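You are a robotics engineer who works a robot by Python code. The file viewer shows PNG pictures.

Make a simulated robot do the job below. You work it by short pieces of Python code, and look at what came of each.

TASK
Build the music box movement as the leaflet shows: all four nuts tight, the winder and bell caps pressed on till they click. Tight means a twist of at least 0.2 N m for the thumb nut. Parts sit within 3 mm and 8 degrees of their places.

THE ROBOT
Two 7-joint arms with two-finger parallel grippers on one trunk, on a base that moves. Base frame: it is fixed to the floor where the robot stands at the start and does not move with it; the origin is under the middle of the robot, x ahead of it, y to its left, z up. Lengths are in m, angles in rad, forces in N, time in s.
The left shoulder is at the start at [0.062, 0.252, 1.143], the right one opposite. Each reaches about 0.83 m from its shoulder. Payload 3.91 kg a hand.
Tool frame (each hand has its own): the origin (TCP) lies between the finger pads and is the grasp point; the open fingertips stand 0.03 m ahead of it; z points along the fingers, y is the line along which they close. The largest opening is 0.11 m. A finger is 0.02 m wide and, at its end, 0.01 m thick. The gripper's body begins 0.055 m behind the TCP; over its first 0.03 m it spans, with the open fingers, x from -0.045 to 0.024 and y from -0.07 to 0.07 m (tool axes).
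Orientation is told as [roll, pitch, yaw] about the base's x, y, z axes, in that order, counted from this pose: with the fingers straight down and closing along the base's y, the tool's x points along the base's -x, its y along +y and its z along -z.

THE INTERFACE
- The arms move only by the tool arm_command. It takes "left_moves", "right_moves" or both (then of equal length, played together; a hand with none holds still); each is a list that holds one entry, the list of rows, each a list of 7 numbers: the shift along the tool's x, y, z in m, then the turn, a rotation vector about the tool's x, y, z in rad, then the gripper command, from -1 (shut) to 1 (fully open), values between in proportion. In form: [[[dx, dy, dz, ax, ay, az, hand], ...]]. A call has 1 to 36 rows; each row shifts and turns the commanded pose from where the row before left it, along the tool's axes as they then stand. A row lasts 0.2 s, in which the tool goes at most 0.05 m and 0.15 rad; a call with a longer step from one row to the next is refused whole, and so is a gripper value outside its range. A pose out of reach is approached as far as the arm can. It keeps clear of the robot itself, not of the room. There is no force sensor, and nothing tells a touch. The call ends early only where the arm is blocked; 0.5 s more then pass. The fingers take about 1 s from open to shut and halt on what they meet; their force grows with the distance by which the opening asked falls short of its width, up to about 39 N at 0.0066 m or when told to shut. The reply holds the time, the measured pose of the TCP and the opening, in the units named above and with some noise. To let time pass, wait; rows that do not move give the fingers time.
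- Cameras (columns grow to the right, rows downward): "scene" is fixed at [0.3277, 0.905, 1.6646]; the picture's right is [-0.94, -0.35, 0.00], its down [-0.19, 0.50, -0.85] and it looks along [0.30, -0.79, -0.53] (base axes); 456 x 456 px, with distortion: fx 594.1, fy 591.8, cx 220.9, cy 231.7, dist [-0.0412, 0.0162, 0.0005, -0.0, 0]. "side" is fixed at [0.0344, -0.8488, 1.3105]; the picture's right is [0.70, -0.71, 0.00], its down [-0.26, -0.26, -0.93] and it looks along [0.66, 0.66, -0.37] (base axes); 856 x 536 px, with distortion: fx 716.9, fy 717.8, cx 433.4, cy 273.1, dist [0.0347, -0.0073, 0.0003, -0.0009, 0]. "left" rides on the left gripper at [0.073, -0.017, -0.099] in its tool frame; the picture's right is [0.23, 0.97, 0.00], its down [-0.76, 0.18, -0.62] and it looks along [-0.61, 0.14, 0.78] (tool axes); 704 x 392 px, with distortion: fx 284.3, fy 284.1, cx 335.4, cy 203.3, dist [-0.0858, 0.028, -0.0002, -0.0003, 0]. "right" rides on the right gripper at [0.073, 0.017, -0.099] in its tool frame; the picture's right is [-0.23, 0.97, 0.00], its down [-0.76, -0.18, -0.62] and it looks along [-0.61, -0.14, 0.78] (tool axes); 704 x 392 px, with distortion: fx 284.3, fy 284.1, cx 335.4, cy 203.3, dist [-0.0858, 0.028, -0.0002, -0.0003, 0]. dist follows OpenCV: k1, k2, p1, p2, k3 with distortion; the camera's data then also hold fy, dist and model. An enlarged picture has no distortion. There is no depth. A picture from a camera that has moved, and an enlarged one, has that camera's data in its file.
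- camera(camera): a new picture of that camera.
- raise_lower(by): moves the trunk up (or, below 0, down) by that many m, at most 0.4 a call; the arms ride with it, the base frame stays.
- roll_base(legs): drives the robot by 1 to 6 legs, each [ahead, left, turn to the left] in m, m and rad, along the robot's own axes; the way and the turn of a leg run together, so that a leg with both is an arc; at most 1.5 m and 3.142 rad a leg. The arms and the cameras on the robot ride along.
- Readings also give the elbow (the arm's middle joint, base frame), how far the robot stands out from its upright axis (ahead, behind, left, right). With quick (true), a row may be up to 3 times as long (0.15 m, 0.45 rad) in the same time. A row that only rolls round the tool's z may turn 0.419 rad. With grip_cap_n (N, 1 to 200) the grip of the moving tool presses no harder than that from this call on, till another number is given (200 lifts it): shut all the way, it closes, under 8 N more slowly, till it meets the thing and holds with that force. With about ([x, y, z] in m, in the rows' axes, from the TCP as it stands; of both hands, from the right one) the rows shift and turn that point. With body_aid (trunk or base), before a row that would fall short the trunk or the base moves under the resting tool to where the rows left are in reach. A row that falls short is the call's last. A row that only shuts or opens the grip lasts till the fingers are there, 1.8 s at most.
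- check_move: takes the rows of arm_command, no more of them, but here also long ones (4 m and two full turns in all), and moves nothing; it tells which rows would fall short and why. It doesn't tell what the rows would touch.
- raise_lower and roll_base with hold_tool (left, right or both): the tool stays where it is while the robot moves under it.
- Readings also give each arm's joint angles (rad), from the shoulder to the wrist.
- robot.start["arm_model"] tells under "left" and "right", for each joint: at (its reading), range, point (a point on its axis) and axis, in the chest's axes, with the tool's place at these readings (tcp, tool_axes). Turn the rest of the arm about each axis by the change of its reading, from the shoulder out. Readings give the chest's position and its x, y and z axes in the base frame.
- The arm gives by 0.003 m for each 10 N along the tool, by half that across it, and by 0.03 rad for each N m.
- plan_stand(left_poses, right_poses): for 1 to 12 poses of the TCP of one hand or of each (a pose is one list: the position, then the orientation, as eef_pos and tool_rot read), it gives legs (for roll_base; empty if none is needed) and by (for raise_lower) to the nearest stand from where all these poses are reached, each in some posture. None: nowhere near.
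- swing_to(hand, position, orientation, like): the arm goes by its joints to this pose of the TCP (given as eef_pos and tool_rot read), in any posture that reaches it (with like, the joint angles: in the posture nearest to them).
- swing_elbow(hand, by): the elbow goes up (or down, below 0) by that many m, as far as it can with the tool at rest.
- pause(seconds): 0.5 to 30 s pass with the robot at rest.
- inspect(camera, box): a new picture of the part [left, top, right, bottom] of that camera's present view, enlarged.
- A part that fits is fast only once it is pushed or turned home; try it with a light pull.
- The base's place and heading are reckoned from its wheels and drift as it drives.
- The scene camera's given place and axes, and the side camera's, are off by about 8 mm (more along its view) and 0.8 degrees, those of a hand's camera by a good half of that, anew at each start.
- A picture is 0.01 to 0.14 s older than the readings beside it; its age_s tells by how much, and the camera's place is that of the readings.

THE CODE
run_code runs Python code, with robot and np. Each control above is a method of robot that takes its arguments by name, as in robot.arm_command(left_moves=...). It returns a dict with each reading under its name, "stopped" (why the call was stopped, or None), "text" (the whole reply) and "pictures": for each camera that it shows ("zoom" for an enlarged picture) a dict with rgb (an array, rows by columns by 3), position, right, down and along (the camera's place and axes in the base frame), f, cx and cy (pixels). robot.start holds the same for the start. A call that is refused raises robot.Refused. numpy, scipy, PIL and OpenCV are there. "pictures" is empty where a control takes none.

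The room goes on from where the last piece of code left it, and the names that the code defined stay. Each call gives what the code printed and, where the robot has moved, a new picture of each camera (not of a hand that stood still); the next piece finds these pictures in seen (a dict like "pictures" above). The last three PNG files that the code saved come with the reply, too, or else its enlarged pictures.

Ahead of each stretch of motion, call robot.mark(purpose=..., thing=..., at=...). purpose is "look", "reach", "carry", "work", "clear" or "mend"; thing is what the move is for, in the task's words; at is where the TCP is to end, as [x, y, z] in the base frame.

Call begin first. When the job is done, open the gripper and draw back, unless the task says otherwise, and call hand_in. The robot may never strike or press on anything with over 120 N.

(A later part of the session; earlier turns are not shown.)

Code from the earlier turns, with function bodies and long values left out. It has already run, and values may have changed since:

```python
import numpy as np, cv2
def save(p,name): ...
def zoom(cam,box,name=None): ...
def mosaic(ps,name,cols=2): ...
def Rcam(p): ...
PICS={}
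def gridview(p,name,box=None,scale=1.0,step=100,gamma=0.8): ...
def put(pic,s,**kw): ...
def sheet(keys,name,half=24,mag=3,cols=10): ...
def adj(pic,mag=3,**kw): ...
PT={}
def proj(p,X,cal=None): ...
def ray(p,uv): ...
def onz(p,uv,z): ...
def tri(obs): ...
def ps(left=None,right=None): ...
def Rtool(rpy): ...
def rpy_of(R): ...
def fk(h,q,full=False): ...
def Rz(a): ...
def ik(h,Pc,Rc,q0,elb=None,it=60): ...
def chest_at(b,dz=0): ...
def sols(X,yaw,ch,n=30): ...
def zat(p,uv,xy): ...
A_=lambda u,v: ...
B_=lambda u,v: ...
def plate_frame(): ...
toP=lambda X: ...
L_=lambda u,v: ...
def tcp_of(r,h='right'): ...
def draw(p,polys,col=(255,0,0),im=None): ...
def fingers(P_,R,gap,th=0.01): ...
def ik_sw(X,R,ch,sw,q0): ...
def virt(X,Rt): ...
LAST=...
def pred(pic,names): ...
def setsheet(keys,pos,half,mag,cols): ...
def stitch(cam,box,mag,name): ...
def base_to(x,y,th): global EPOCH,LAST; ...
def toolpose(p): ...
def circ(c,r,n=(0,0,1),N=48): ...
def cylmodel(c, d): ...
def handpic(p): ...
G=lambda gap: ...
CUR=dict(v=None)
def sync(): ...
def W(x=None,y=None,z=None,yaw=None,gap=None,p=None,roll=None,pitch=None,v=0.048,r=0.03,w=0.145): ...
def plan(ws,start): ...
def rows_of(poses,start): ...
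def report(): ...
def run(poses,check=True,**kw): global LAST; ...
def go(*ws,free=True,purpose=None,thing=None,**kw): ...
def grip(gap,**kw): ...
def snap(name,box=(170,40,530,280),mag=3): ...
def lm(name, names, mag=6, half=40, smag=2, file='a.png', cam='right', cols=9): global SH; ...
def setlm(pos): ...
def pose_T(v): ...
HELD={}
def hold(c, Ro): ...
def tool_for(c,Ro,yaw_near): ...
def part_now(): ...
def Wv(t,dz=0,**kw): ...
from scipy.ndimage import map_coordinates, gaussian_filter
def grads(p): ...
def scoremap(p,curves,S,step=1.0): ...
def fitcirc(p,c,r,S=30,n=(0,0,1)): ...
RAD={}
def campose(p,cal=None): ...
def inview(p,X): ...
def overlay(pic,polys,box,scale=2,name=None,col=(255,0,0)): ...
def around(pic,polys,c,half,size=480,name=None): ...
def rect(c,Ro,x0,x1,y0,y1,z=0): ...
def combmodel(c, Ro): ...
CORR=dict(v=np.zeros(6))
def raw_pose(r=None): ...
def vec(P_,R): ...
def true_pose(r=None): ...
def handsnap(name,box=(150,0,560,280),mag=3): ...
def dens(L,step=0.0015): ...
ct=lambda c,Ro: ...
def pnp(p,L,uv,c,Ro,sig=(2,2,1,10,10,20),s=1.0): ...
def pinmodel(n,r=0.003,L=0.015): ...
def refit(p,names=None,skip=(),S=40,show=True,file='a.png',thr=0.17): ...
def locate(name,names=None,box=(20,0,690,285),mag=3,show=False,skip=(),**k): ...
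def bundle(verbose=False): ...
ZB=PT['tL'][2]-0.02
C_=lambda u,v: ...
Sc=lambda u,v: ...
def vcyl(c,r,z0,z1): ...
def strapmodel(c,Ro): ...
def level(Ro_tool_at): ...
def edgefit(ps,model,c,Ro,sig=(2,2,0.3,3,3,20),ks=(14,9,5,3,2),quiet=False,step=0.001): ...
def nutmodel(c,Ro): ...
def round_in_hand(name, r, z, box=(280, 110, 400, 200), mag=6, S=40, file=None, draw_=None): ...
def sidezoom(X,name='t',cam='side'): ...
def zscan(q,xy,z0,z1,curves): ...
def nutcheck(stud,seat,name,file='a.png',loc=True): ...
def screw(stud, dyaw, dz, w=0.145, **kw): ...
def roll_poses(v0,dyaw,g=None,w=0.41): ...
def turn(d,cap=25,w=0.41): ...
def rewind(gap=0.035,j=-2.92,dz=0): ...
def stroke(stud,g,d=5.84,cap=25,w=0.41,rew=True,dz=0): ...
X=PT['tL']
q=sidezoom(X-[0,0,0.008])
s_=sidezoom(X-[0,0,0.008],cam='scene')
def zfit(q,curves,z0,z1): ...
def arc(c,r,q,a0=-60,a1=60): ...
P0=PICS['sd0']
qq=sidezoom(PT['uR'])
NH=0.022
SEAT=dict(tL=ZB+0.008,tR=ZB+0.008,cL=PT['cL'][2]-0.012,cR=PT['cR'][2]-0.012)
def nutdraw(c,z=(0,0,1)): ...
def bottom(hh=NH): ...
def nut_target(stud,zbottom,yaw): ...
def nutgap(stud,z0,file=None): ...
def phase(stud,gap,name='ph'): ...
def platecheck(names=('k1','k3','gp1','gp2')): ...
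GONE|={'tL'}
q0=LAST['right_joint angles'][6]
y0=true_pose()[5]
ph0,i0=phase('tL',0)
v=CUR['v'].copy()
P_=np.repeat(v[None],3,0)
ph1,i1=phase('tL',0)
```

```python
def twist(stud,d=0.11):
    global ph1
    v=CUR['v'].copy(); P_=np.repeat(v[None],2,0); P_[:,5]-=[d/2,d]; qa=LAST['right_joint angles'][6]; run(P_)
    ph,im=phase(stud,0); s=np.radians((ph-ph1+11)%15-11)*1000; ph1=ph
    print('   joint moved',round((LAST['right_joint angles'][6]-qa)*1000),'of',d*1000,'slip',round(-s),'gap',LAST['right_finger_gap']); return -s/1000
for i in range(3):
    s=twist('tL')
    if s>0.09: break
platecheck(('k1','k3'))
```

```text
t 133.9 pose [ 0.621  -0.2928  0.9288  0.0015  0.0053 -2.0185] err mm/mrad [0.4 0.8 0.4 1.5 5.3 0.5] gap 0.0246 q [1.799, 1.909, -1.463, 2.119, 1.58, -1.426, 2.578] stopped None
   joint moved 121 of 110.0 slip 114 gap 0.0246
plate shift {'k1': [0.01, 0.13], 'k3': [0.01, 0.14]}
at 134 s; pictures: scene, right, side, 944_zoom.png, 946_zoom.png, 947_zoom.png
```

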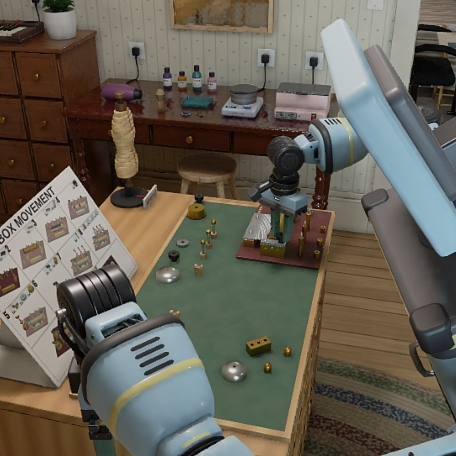

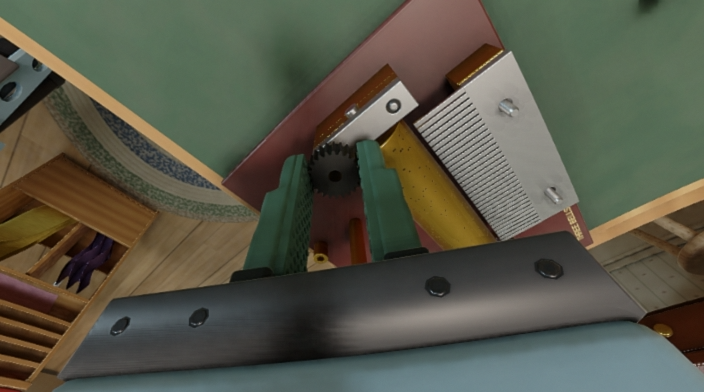

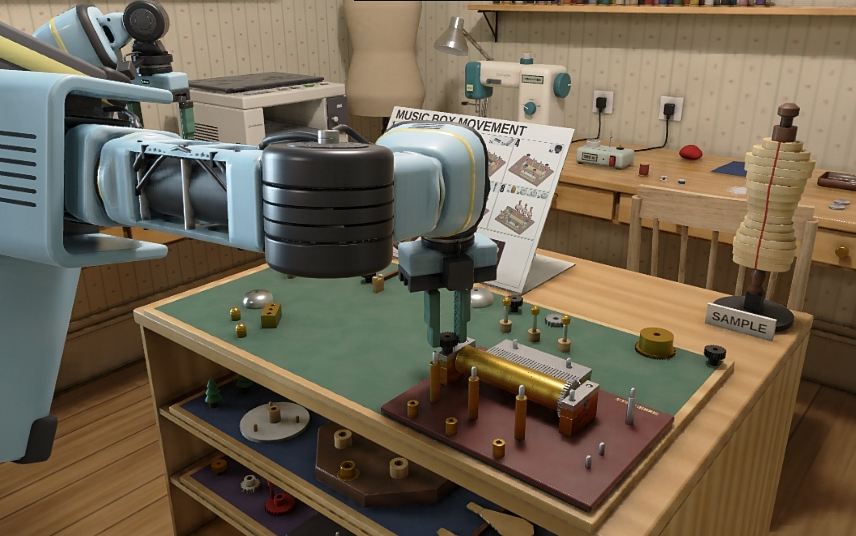

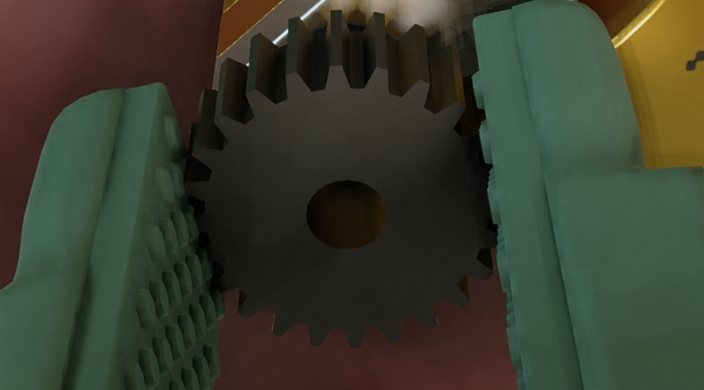

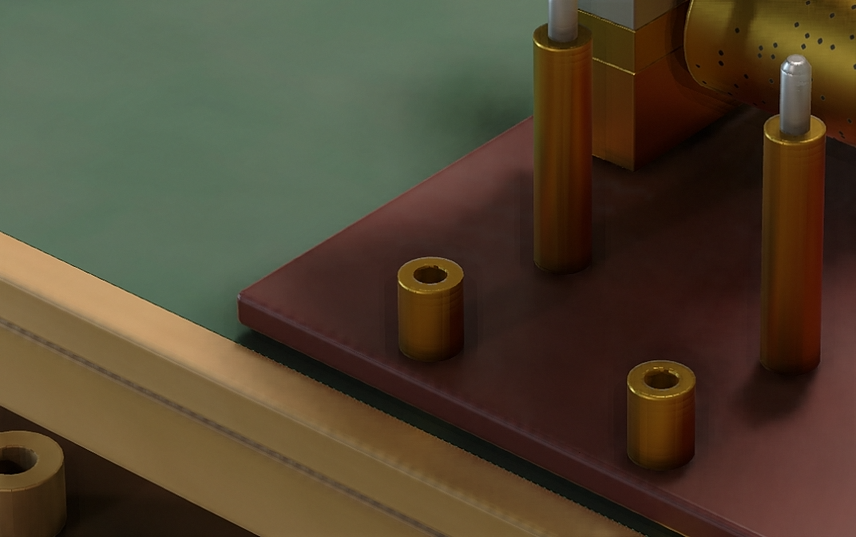

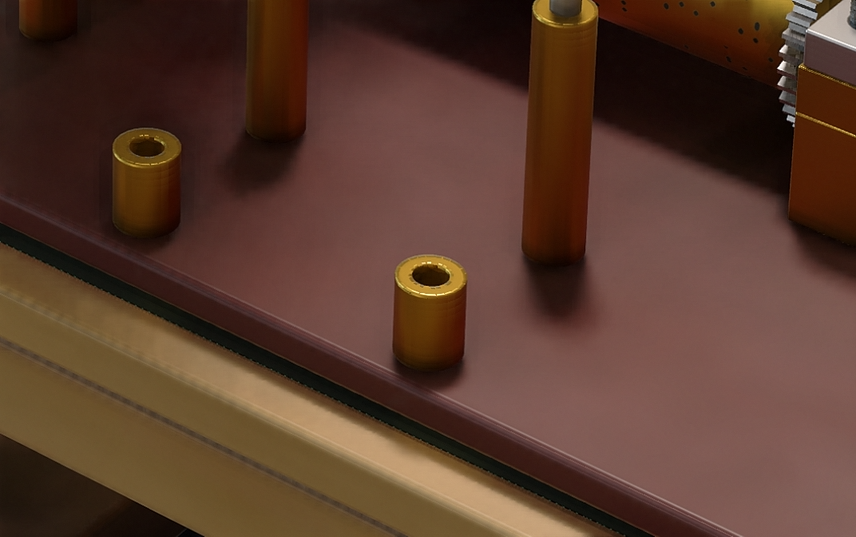

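```python
OFF=dict(v=np.zeros(6),log=[np.zeros(6)],t=None)
def ABS(): return CUR['v'][:6]-OFF['v']
def setoff(o): a=ABS(); OFF['v']=np.array(o,float); CUR['v'][:6]=a+OFF['v']
def sync(mode='local'):
    if mode=='local':
        o=true_pose()-ABS(); OFF['log'].append(o.copy()); o[3:]*=0.5; setoff(o)
    elif mode=='mean':
        o=np.mean(OFF['log'][-10:],0); o[3:5]=0; setoff(o)
def run(poses,check=True,**kw):
    global LAST
    o=np.r_[OFF['v'],0]
    for i in range(0,len(poses),36):
        rows=rows_of(poses[i:i+36]-o,CUR['v']-o)
        if check:
            c=robot.check_move(right_moves=[rows])
            if 'every row is in reach' not in c['text']: print(c['text']); raise RuntimeError('not in reach')
        LAST=robot.arm_command(right_moves=[rows],**kw); CUR['v']=np.array(poses[min(i+35,len(poses)-1)])
        if LAST['stopped']: print(LAST['text']); report(); raise RuntimeError('stopped')
    CORR['v']=np.zeros(6)
    if VERB[0]: report()
    return LAST
VERB=[False]
def grip(gap,**kw):
    t=true_pose(); v=CUR['v'].copy(); v[6]=G(gap); r=run(np.array([v]),check=False,**kw); CORR['v']=t-raw_pose(); print('gap',r['right_finger_gap']); return r
def go(*ws,mode='local',purpose=None,thing=None,**kw):
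    sync(mode); poses=plan(ws,CUR['v'])
    if purpose: robot.mark(purpose=purpose,thing=thing,at=[round(float(x),4) for x in poses[-1][:3]])
    return run(poses,**kw)
def mark(purpose,thing,at=None): robot.mark(purpose=purpose,thing=thing,at=[round(float(x),4) for x in (CUR['v'][:3] if at is None else at)])
def fetch_nut(n,yaw,zt=0.965):
    X=PT[n]; nz=X[2]-0.008+0.03
    go(W(z=zt,r=0.025),W(p=X,z=zt-0.005,yaw=yaw,roll=0,pitch=0,gap=0.042,r=0.04),W(z=nz+0.022,v=0.03),mode='mean',purpose='reach',thing='thumb nut')
    locate(n+'a'); go(W(p=X,z=nz,yaw=yaw,roll=0,pitch=0,v=0.015),purpose='reach',thing='thumb nut')
    p=locate(n+'b'); assert np.linalg.norm(true_pose()[:3]-[*X[:2],nz])<0.003
    grip(0.0,grip_cap_n=200); hold(X,Rz(true_pose()[5])); GONE.add(n)
    im=round_in_hand('t',3.2,HELD['p'][2],draw_=lambda c:nutdraw(c,(0,0,-1))); HELD['R']=np.diag([-1.,1,-1]); return im
def over_stud(stud,yaw,im,zt=0.965):
    tgt=nut_target(stud,PT[stud][2],yaw)
    go(W(z=zt,r=0.03),Wv(tgt,max(0.035,zt-tgt[2]),r=0.02),Wv(tgt,0.007,v=0.02),mode='mean',purpose='carry',thing='thumb nut')
    p=locate(stud+'a',skip=(stud,)); print('off',((bottom()-PT[stud])*1000).round(2),'q',LAST['right_joint angles']); c,Ro=part_now()
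    M=nutdraw(c,Ro[:,2])+pinmodel(stud); mosaic([im,around(p,M,c,0.04,400),around(sidezoom(c-[0,0,0.015]),M,c-[0,0,0.015],0.035,400)],'a.png',3); return tgt
mark('clear','thumb nut',[0.62,-0.294,0.965]); grip(0.042)
im=fetch_nut('nB',0.6)
tgt=over_stud('cL',3.2,im)
```

```text
gap 0.0418
fix [-0.4  0.5 -0.1  0.5  0.5  0.3] sd tip [0.64 0.31 1.35] nB(0.29 0.0) bS-
at [ 0.7894  0.0545  0.9006  0.0046 -0.0033  0.5928] vs commanded [ 2.1 -1.5  3.5  4.6 -3.3 -7.2]
fix [-0.6  1.  -0.1  0.7  0.5  0.5] sd tip [0.76 0.31 1.3 ] nB(0.32 0.0) bS-
at [ 0.7884  0.0583  0.8727  0.0045 -0.0013  0.6009] vs commanded [ 1.1  2.3 -2.4  4.5 -1.3  0.9]
Traceback (most recent call last):
  File "code68", line 44, in <module>
    im=fetch_nut('nB',0.6)
  File "code68", line 35, in fetch_nut
    p=locate(n+'b'); assert np.linalg.norm(true_pose()[:3]-[*X[:2],nz])<0.003
                            ^^^^^^^^^^^^^^^^^^^^^^^^^^^^^^^^^^^^^^^^^^^^^^^^^
AssertionError
at 140 s; pictures: scene, right, side, 981_zoom.png, 982_zoom.png, 983_zoom.png
```

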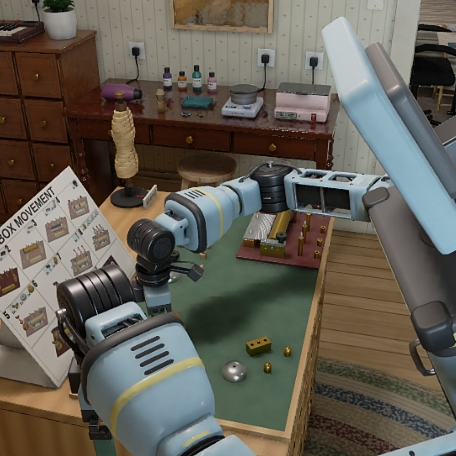

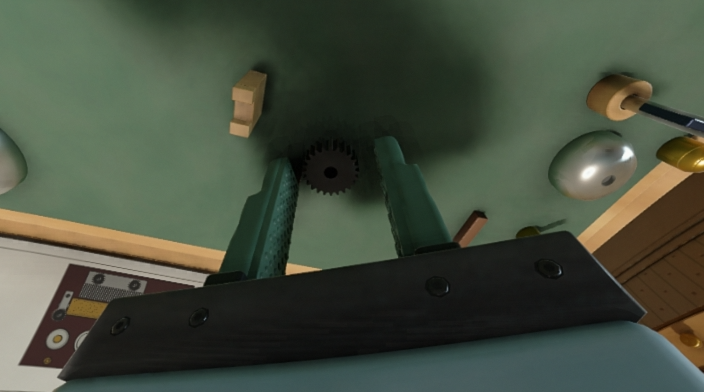

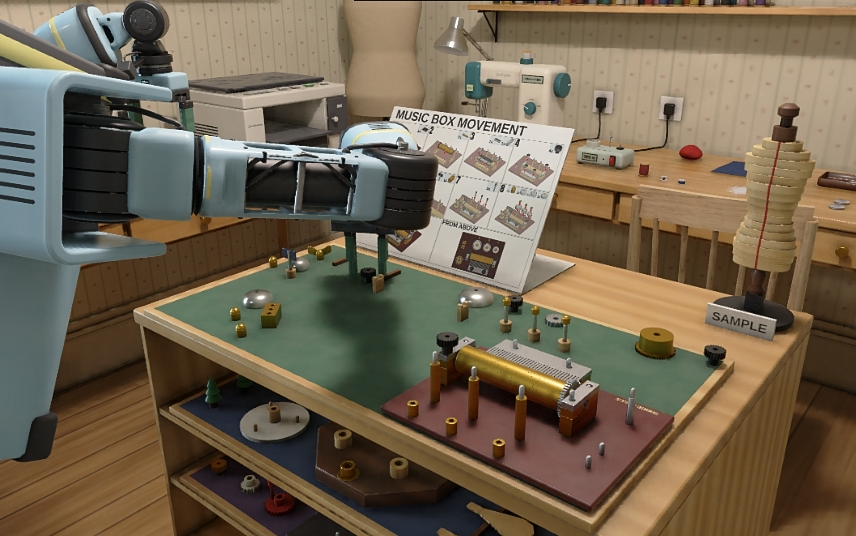

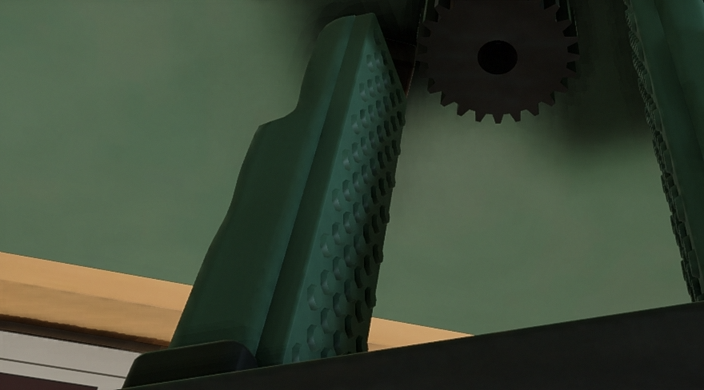

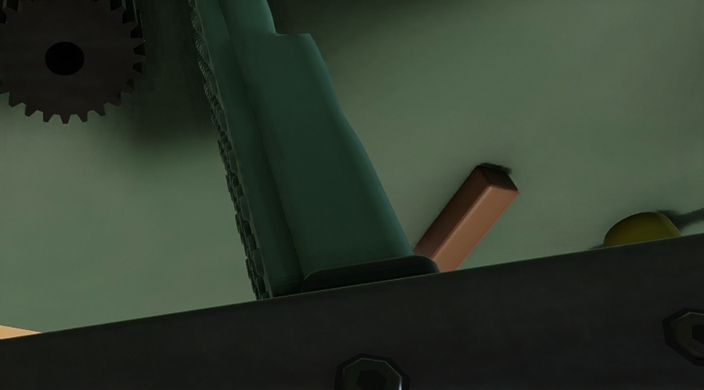

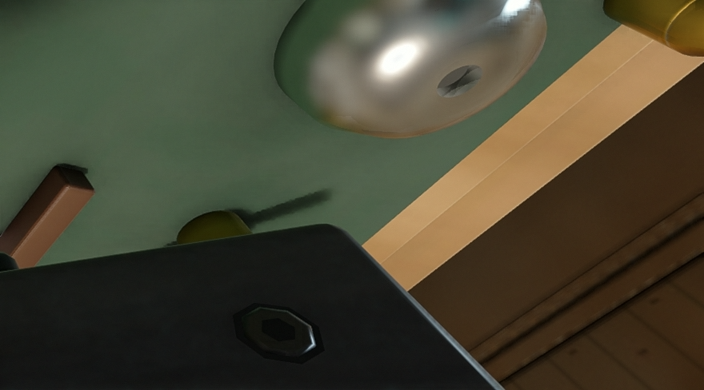

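```python
def quiet(): save(np.zeros((4,4,3),np.uint8),'a.png')
def tri_in_hand(p,model,sig=(1.5,1,1.5)):
    c,Ro=part_now(); q=sidezoom(c-[0,0,0.008])
    c2,_=edgefit([p,q],model,c,Ro,sig=(*sig,.01,.01,.01),ks=(8,5,3,2),step=0.0006)
    P_,R=pose_T(true_pose()); HELD['p']=R.T@(c2-P_); print('in hand',(HELD['p']*1000).round(2)); return q
def nutfit(c,Ro,p): return [circ(c,.0032,Ro[:,2])]+([arc(c-Ro[:,2]*NH,.007,p,-70,70)] if p['cam']=='side' else [])
def over_stud(stud,yaw,im,zt=0.965):
    tgt=nut_target(stud,PT[stud][2],yaw)
    go(W(z=zt,r=0.03),Wv(tgt,max(0.035,zt-tgt[2]),r=0.02),Wv(tgt,0.008,v=0.02),mode='mean',purpose='carry',thing='thumb nut')
    p=locate(stud+'a',skip=(stud,)); q=tri_in_hand(p,nutfit); print('off',((bottom()-PT[stud])*1000).round(2),'q',LAST['right_joint angles']); c,Ro=part_now()
    M=nutdraw(c,Ro[:,2])+pinmodel(stud); mosaic([im,around(p,M,c,0.04,400),around(q,M,c-[0,0,0.015],0.035,400)],'a.png',3); return nut_target(stud,PT[stud][2],yaw)
def take_nut(n):
    X=PT[n]; grip(0.0,grip_cap_n=200); hold(X,Rz(true_pose()[5])); GONE.add(n)
    im=round_in_hand('t',3.2,HELD['p'][2],draw_=lambda c:nutdraw(c,(0,0,-1))); HELD['R']=np.diag([-1.,1,-1]); return im
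quiet(); im=take_nut('nB'); OFF['log'].append(true_pose()-ABS())
tgt=over_stud('cL',3.2,im); print(np.round(np.array(OFF['log'])*1000,1),(true_pose()-ABS())*1000)
```

```text
gap 0.0247
held at [ 2.2 -1.3 19.6]
in hand [ 1.68  0.15 19.56] score 0.25
fix [ 0.3  0.8  1.6 -2.   1.1 -1.6] sd tip [0.38 0.38 0.85] cR(0.20 0.4) uR(0.27 0.6) gp2(0.20 0.1) arb-
at [ 0.7059 -0.332   0.9301  0.0002 -0.002   3.1904] vs commanded [-2.3  0.3 -1.6  0.2 -2.  -9.6]
edgefit d [-0.66  0.25 -1.06  0.   -0.   -0.  ] n 112 med 0.47
in hand [ 1.03 -0.13 20.62]
off [-3.07  0.52  5.34] q [1.772, 1.71, -1.395, 1.738, 1.595, -1.48, -2.813]
[[ 0.   0.   0.   0.   0.   0. ]
 [ 2.1 -1.5  3.5  4.6 -3.3 -7.2]
 [ 3.2  0.8  1.1  6.8 -3.  -2.8]] [ -0.5501   0.0631  -0.0635   0.23    -1.9981 -12.9182]
at 146 s; pictures: scene, right, side, a.png
```

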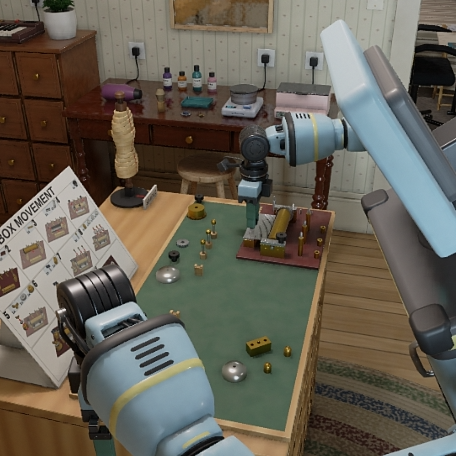

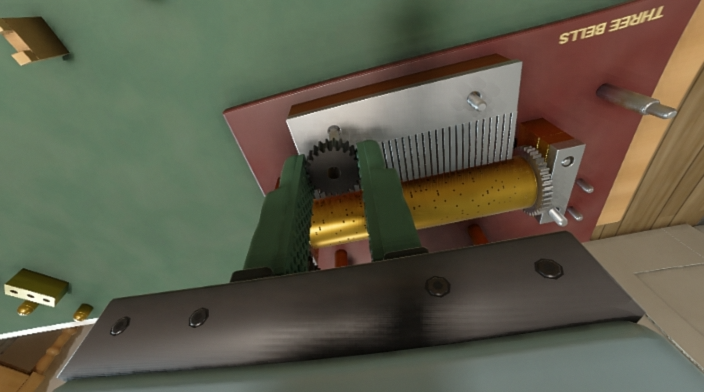

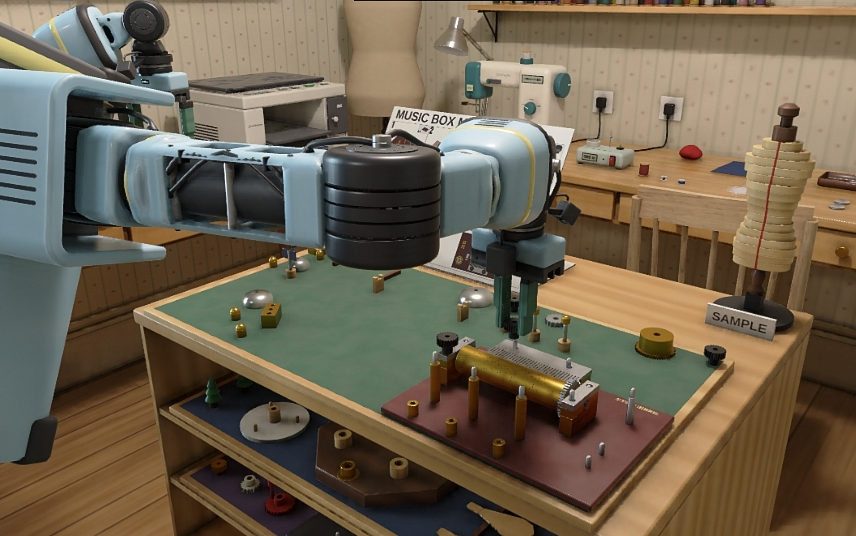

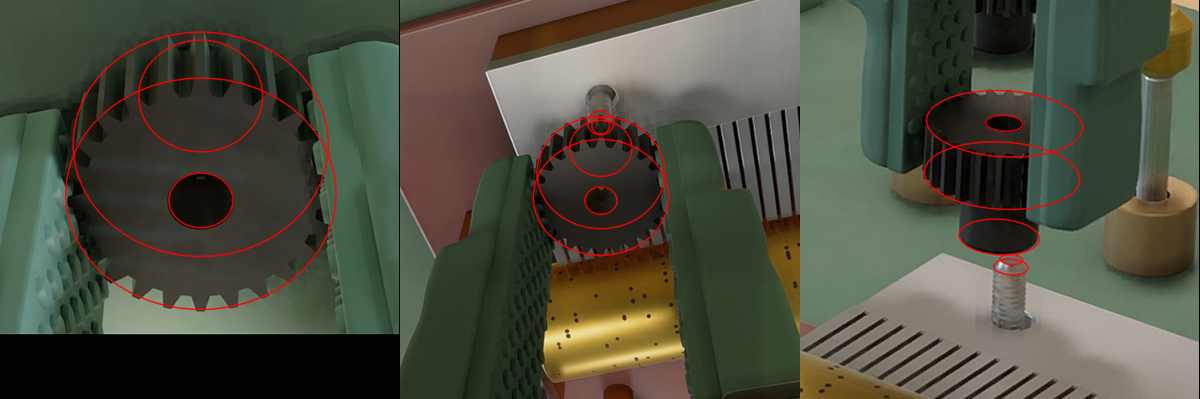

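```python
LOG=[(np.array([0.62,-0.29,0.93]),np.zeros(6)),(np.array([0.79,0.055,0.89]),np.array([2.6,-0.3,2.2,0,0,-4])/1000)]
def sync(mode='local',dest=None):
    if mode=='local':
        o=true_pose()-ABS()
        if np.any(CORR['v']!=0): LOG.append((true_pose()[:3],o.copy()))
        o[3:]*=0.5; setoff(o)
    elif mode=='mean':
        w=np.array([1/(0.05**2+np.sum((x[:2]-dest[:2])**2))**1.5*0.93**(len(LOG)-i) for i,(x,_) in enumerate(LOG)]); o=w@np.array([o for _,o in LOG])/w.sum(); o[3:5]=0; setoff(o)
def go(*ws,mode='local',purpose=None,thing=None,**kw):
    sync(mode,plan(ws,CUR['v'])[-1]); poses=plan(ws,CUR['v'])
    if purpose: robot.mark(purpose=purpose,thing=thing,at=[round(float(x),4) for x in poses[-1][:3]])
    return run(poses,**kw)
def set_nut(stud,tgt):
    go(Wv(tgt,0.002,v=0.005),purpose='carry',thing='thumb nut')
    p=locate(stud+'b',skip=(stud,)); e=bottom()-PT[stud]; print('off',(e*1000).round(2))
    assert np.linalg.norm(e[:2])<0.002 and e[2]>0.0002
    go(Wv(tgt,0.0005,v=0.0015,r=0.0005),Wv(tgt,-0.009,v=0.003),purpose='carry',thing='thumb nut')
    p=locate(stud+'c',skip=(stud,)); e=bottom()-PT[stud]; print('off',(e*1000).round(2)); GONE.add(stud)
    g,im=nutgap(stud,0.0045,'a.png'); return g
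quiet(); g=set_nut('cL',tgt)
```

```text
fix [ 0.5 -0.3  1.8 -2.1  0.4 -1.9] sd tip [0.4  0.38 0.86] cR(0.19 0.4) uR(0.27 0.6) gp2(0.20 0.2) arb-
at [ 0.7087 -0.3332  0.9274  0.0001 -0.0016  3.1979] vs commanded [-0.3 -0.6  0.6  0.1 -1.6 -2.1]
off [-0.33 -0.62  2.59]
fix [ 0.2 -0.8 -0.3 -0.3 -0.6 -2.9] sd tip [0.45 0.38 0.82] cR(0.19 0.3) uR(0.25 0.3)
at [ 0.7094 -0.3321  0.9178 -0.0026  0.0023  3.1975] vs commanded [ 0.4  0.5  2.  -2.6  2.3 -2.5]
off [ 0.53  0.61 -6.99]
gap under nut 3.7 score 0.24
at 147 s; pictures: scene, right, side, a.png
```

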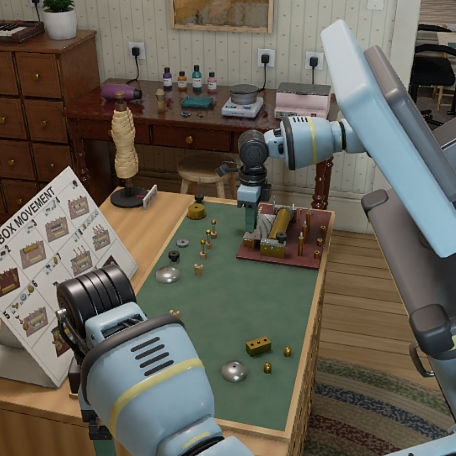

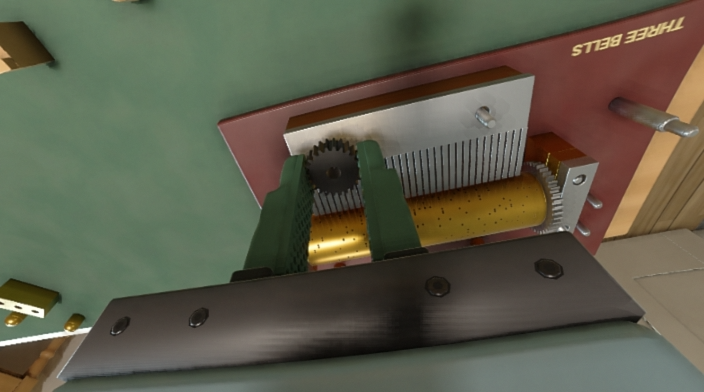

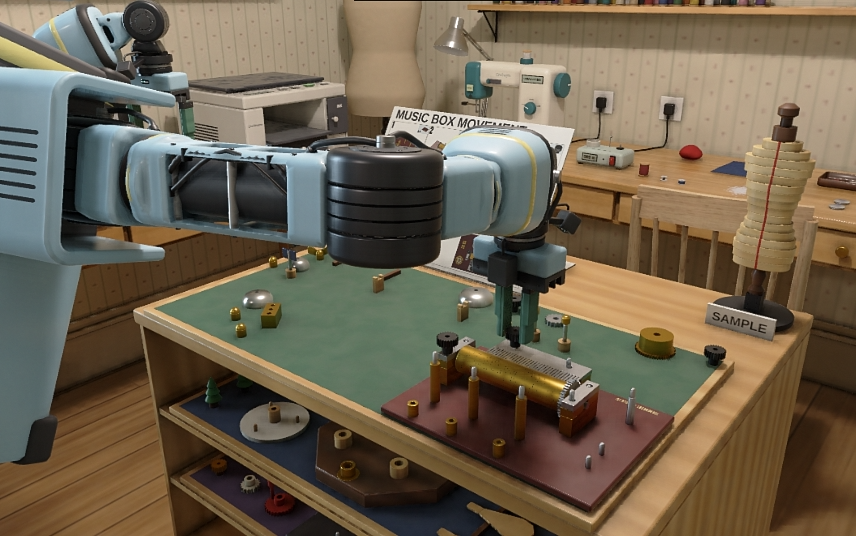

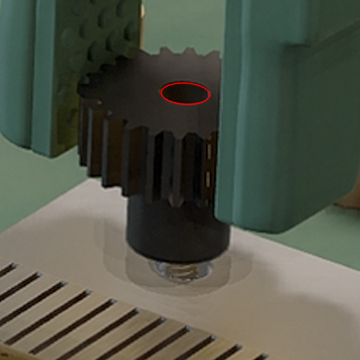

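```python
def first_stroke(stud):
    d=2.92-LAST['right_joint angles'][6]; v0=CUR['v'].copy(); c0=v0[:3]+Rtool(v0[3:6])@HELD['p']; P_=roll_poses(v0,-d,w=0.36); n=len(P_)
    for i,v in enumerate(P_): v[:3]=c0+[0,0,-0.0008*(i+1)/n]-Rtool(v[3:6])@HELD['p']
    mark('work','thumb nut',P_[-1][:3]); run(P_,quick=True); return d,c0
def rewind(gap=0.035,j=-2.92,to=None):
    v=CUR['v'].copy(); v[6]=G(gap); d=LAST['right_joint angles'][6]-j; pre=[v.copy()]
    if to is not None: v[:3]=to; v[5]+=0.14; d-=0.14; pre.append(v.copy())
    mark('work','thumb nut',v[:3]); return run(np.r_[pre,roll_poses(v,d)])
def run_down(stud,depth=0.0075):
    tot,c0=first_stroke(stud); g,im=nutgap(stud,0.003); assert g<0.0039
    to=np.r_[c0[:2],SEAT[stud]+NH-depth+0.03]
    for i in range(3):
        rewind(to=to if i==0 else None)
        if i==0: locate(stud+'d'); print('axis off',((true_pose()-np.r_[PT[stud][:2],to[2],0,0,0])[:3]*1000).round(2)); assert np.linalg.norm(true_pose()[:2]-PT[stud][:2])<0.002
        turn(5.84,200); tot+=5.84; g,im=nutgap(stud,max(0.0004,g-0.0009))
        if g<0.0003: break
    print('turns',tot/2/np.pi); save(im,'a.png'); return g,tot
g,tot=run_down('cL')
```

```text
gap under nut 3.2 score 0.28
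fix [-0.4 -1.5  0.4  1.5  2.6  3. ] sd tip [0.7  0.51 0.75] cR- uR(0.25 0.7) arb(0.17 0.5)
at [ 0.7091 -0.3313  0.9139 -0.0068 -0.0025  3.3066] vs commanded [-0.8  1.1 -0.8 -6.8 -2.5  1.6]
axis off [-0.84  1.13 -0.78]
gap under nut 1.8 score 0.28
gap under nut 1.2 score 0.28
gap under nut -0.0 score 0.29
turns 3.703058060919129
at 176 s; pictures: scene, right, side, a.png
```

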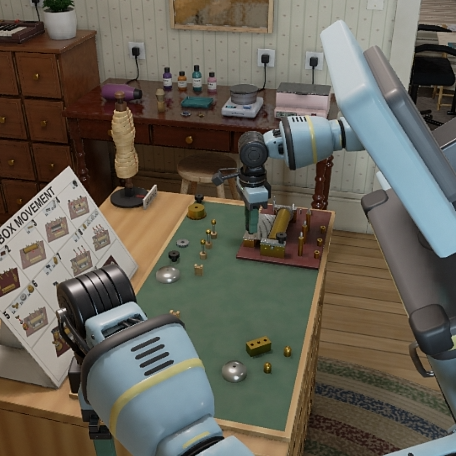

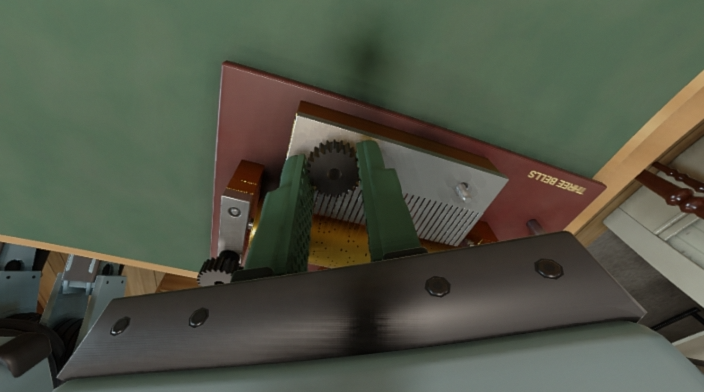

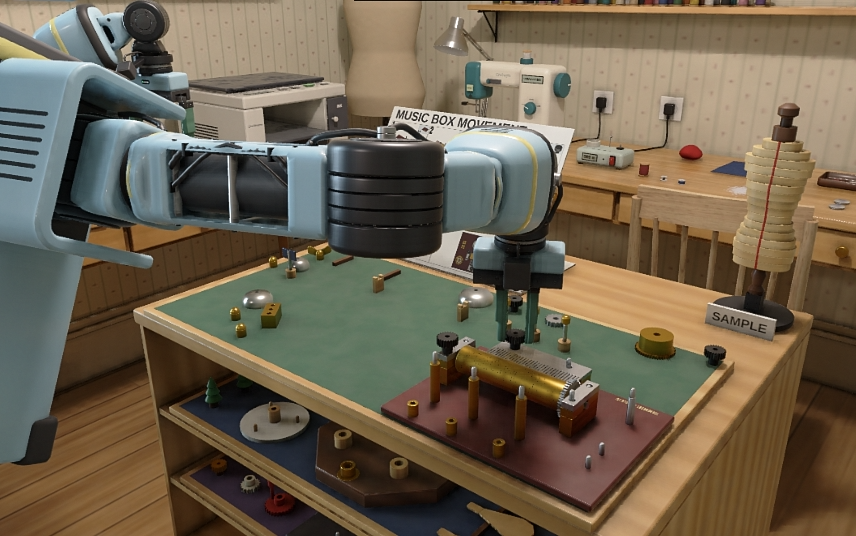

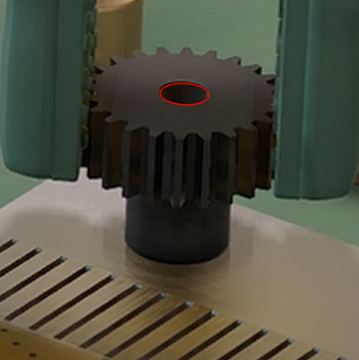

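```python
def tighten(stud,first=2.5,j=-0.8):
    global ph1
    rewind(j=j); mark('work','thumb nut'); grip(0.0,grip_cap_n=200); p0,i0=phase(stud,0)
    turn(first,200,w=0.3); ph1,i1=phase(stud,0); print('phase',p0,'->',ph1,'q7',LAST['right_joint angles'][6],'expected',round(j+first,3)); n=0
    for i in range(8):
        s=twist(stud); n=n+1 if s>0.085 else 0
        if n>=1: break
    g,im=nutgap(stud,0); mosaic([im,i0,i1],'a.png',3); platecheck(('k1','k3')); return n
print(tighten('cL'))
```

```text
gap 0.0249
phase 3.37 -> -6.6 q7 1.684 expected 1.7
   joint moved 107 of 110.0 slip 16 gap 0.024
   joint moved 110 of 110.0 slip 28 gap 0.0243
   joint moved 108 of 110.0 slip 48 gap 0.0244
   joint moved 119 of 110.0 slip 102 gap 0.0248
gap under nut 0.2 score 0.22
plate shift {'k1': [-0.05, 0.21], 'k3': [-0.02, 0.13]}
1
at 185 s; pictures: scene, right, side, a.png
```

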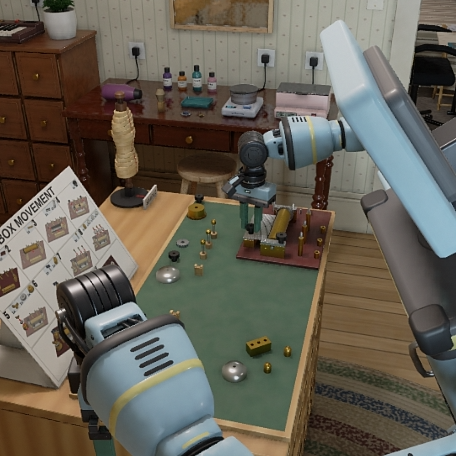

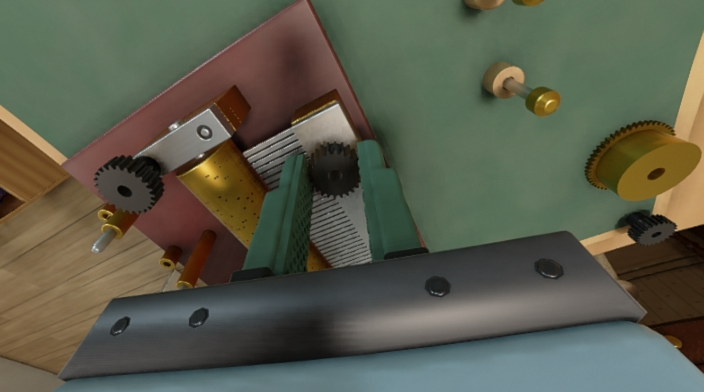

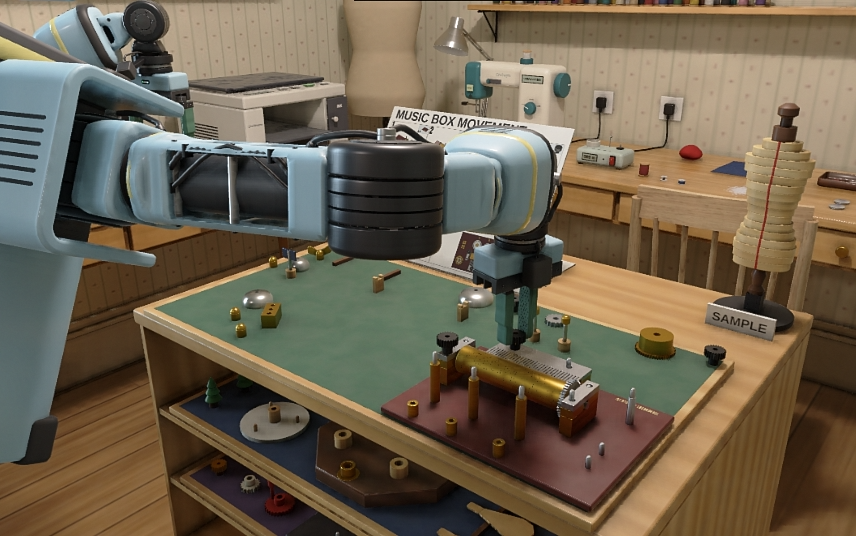

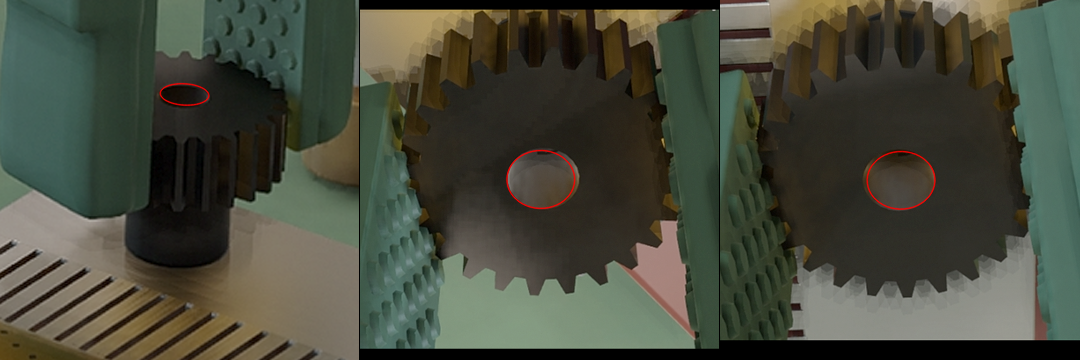

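```python
def nut_landmark(stud): PT['n'+stud]=np.r_[PT[stud][:2],SEAT[stud]+NH]; RAD['n'+stud]=[3.2]
nut_landmark('tL'); nut_landmark('cL')
def fetch_nut(n,yaw,zt=0.965):
    X=PT[n]; nz=X[2]-0.008+0.03
    go(W(z=zt,r=0.025),W(p=X,z=zt-0.005,yaw=yaw,roll=0,pitch=0,gap=0.042,r=0.04),W(z=nz+0.022,v=0.03),mode='mean',purpose='reach',thing='thumb nut')
    locate(n+'a'); go(W(p=X,z=nz,yaw=yaw,roll=0,pitch=0,v=0.015),purpose='reach',thing='thumb nut')
    p=locate(n+'b'); assert np.linalg.norm(true_pose()[:3]-[*X[:2],nz])<0.004
    return take_nut(n)
quiet(); mark('clear','thumb nut',[0.709,-0.332,0.96]); grip(0.042)
im=fetch_nut('nC',0.6,0.955)
tgt=over_stud('tR',2.85,im)
```

```text
gap 0.0418
fix [-1.2 -1.5  1.8  7.2  0.9 -1.7] sd tip [0.17 0.23 0.26] nC(0.30 2.1) bL(0.28 1.2) rat(0.41 0.3)
at [ 0.8708 -0.2076  0.8995  0.0167 -0.0024  0.5922] vs commanded [ 0.9 -2.7  2.5 16.7 -2.4 -7.8]
fix [-0.2 -1.2  0.9 10.4  0.1 -0.5] sd tip [0.13 0.13 0.19] nC(0.30 2.7) bL(0.24 1.1) rat(0.35 0.5)
at [ 0.869  -0.2037  0.8747  0.0086 -0.0057  0.5912] vs commanded [-0.8  1.2 -0.4  8.6 -5.7 -8.8]
gap 0.0244
held at [ 0.1 -1.6 21.6]
in hand [-0.42 -0.4  21.61] score 0.19
fix [-0.8 -0.2  1.  -2.6 -1.1  1.9] sd tip [0.13 0.1  0.17] cR(0.33 0.7) uL(0.34 0.5) uR(0.42 0.8) p3(0.25 0.4) gp1(0.33 0.6) gp2(0.35 0.2) k3(0.33 0.7) ntL(0.48 0.2) ncL(0.32 0.3)
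at [ 0.6324 -0.4715  0.9462 -0.0043 -0.0005  2.8459] vs commanded [-3.3  0.1 -1.6 -4.3 -0.5 -4.1]
edgefit d [ 0.6  -0.38  1.36  0.    0.    0.  ] n 97 med 0.5
in hand [ 0.26 -0.22 20.25]
off [-2.64 -0.12  7.81] q [1.719, 1.963, -1.435, 1.576, 1.693, -1.424, -2.887]
at 196 s; pictures: scene, right, side, a.png
```

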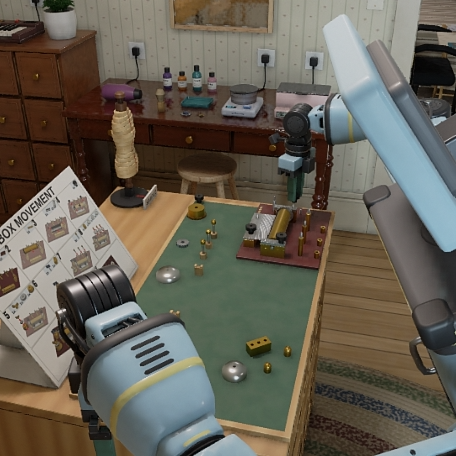

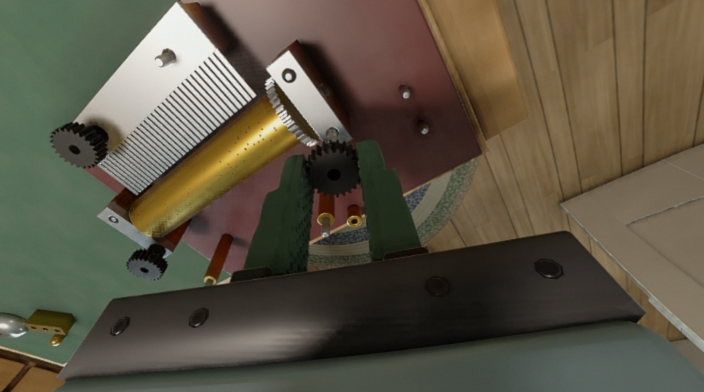

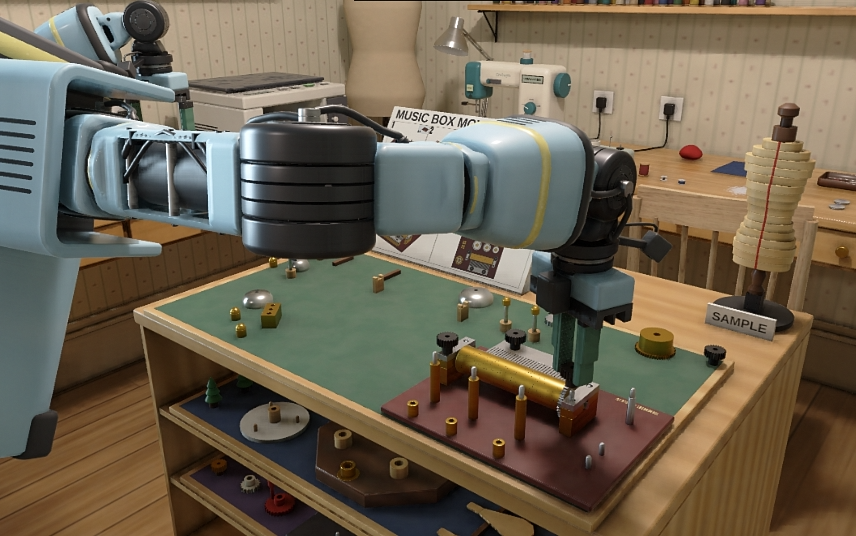

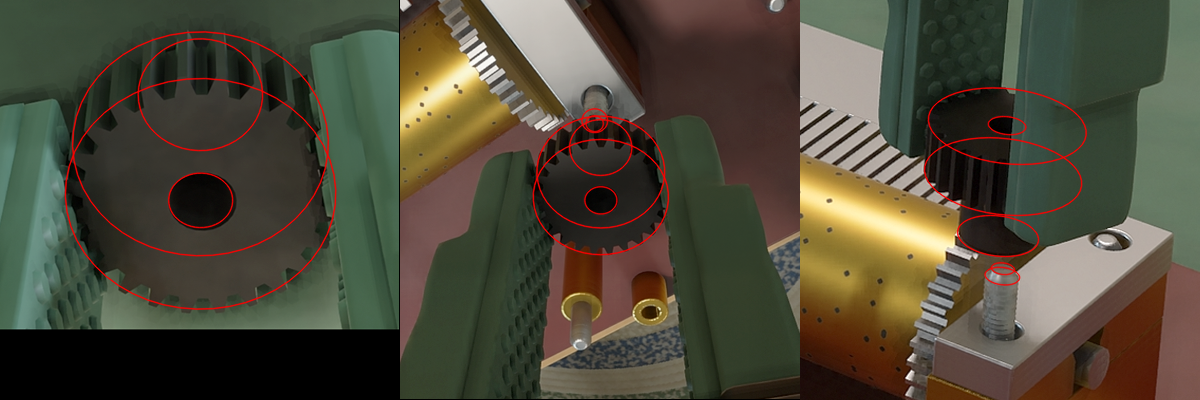

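```python
quiet(); g=set_nut('tR',tgt)
assert 0.003<g<0.0052
g,tot=run_down('tR')
```

```text
fix [ 0.1 -0.3 -0.2 -0.7 -1.6  0.7] sd tip [0.13 0.1  0.16] cR(0.31 0.6) uL(0.34 0.6) uR(0.43 0.8) p3(0.30 0.4) gp1(0.32 0.4) gp2(0.35 0.3) ntL(0.47 0.3) ncL(0.32 0.4)
at [ 0.6353 -0.4705  0.9406 -0.007  -0.0002  2.8435] vs commanded [ 0.3  0.7  0.2 -7.  -0.2 -6.5]
off [0.34 0.98 2.22]
fix [-0.9 -1.6 -0.   0.9 -3.  -0.5] sd tip [0.13 0.1  0.17] cR(0.30 0.4) uL(0.32 0.4) uR(0.42 0.9) gp1(0.32 0.2) gp2(0.34 0.4) ncL(0.32 0.2)
at [ 0.6353 -0.4714  0.9311 -0.0058 -0.001   2.8438] vs commanded [ 0.2 -0.2  1.7 -5.8 -1.  -6.2]
off [ 0.27  0.09 -7.27]
gap under nut 4.6 score 0.17
gap under nut 2.7 score 0.34
fix [-0.5 -0.7 -0.6 -2.9 -2.4 -8.4] sd tip [0.11 0.1  0.16] cR(0.30 0.6) uL(0.31 0.5) uR(0.42 1.0) gp1(0.31 0.5) gp2(0.32 0.2) k3(0.37 0.4) ncL(0.31 0.5)
at [ 0.636  -0.4708  0.93   -0.0025 -0.0043  2.863 ] vs commanded [  0.6   0.3   1.3  -2.5  -4.3 -13. ]
axis off [0.64 0.3  1.34]
gap under nut 2.0 score 0.32
gap under nut 0.8 score 0.31
gap under nut -0.1 score 0.32
turns 3.711811582789183
at 228 s; pictures: scene, right, side, a.png
```

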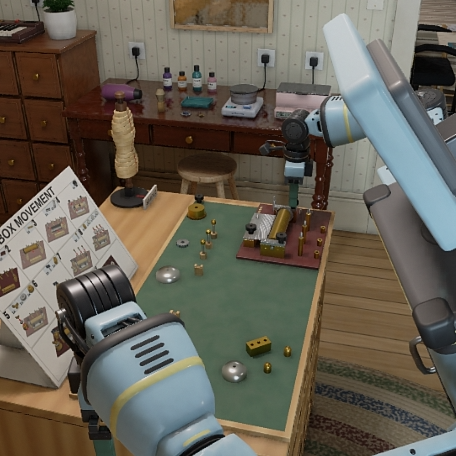

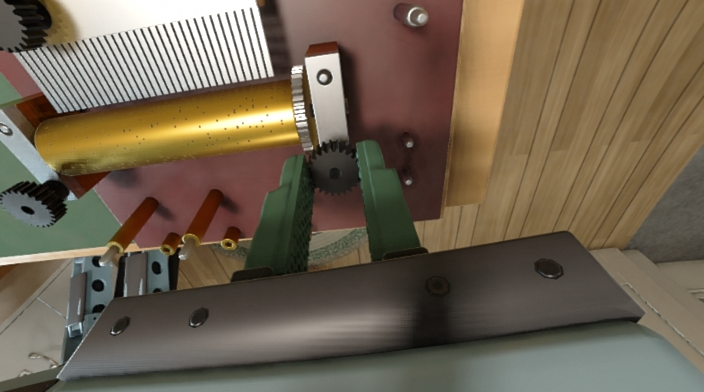

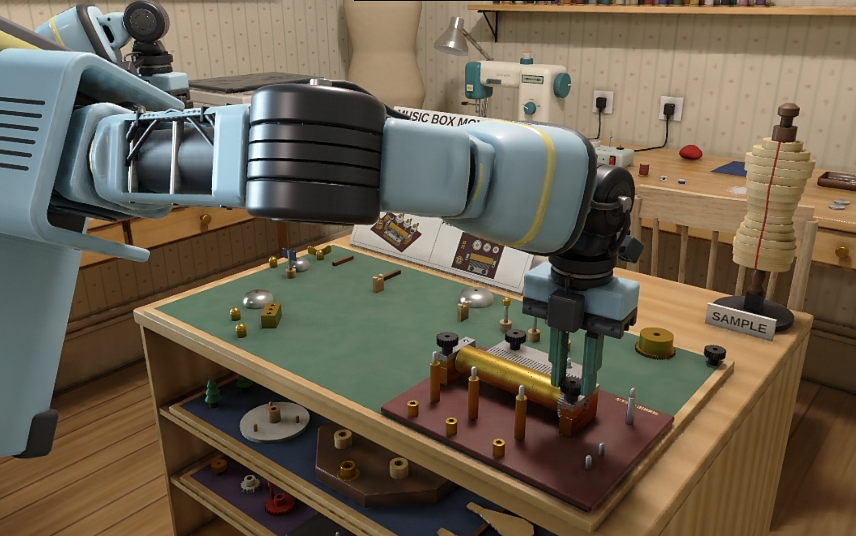

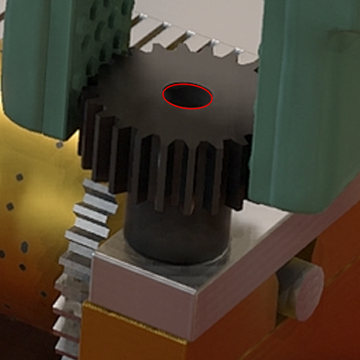

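```python
print(tighten('tR',first=2.7)); print(LAST['right_joint angles'],CUR['v'],LAST['right_elbow'],LAST['trunk travel left (down, up)'])
```

```text
gap 0.0244
phase 6.37 -> -1.49 q7 1.885 expected 1.9
   joint moved 110 of 110.0 slip 87 gap 0.0248
gap under nut -0.4 score 0.3
plate shift {'k1': [-0.02, 0.2], 'k3': [0.05, 0.17]}
1
[1.559, 1.957, -1.393, 1.569, 1.754, -1.314, 1.995] [ 0.6354 -0.4711  0.9286  0.      0.     -2.05   -1.    ] [0.3424, -0.4263, 1.1897] [-0.406, 0.108]
at 235 s; pictures: scene, right, side, a.png
```

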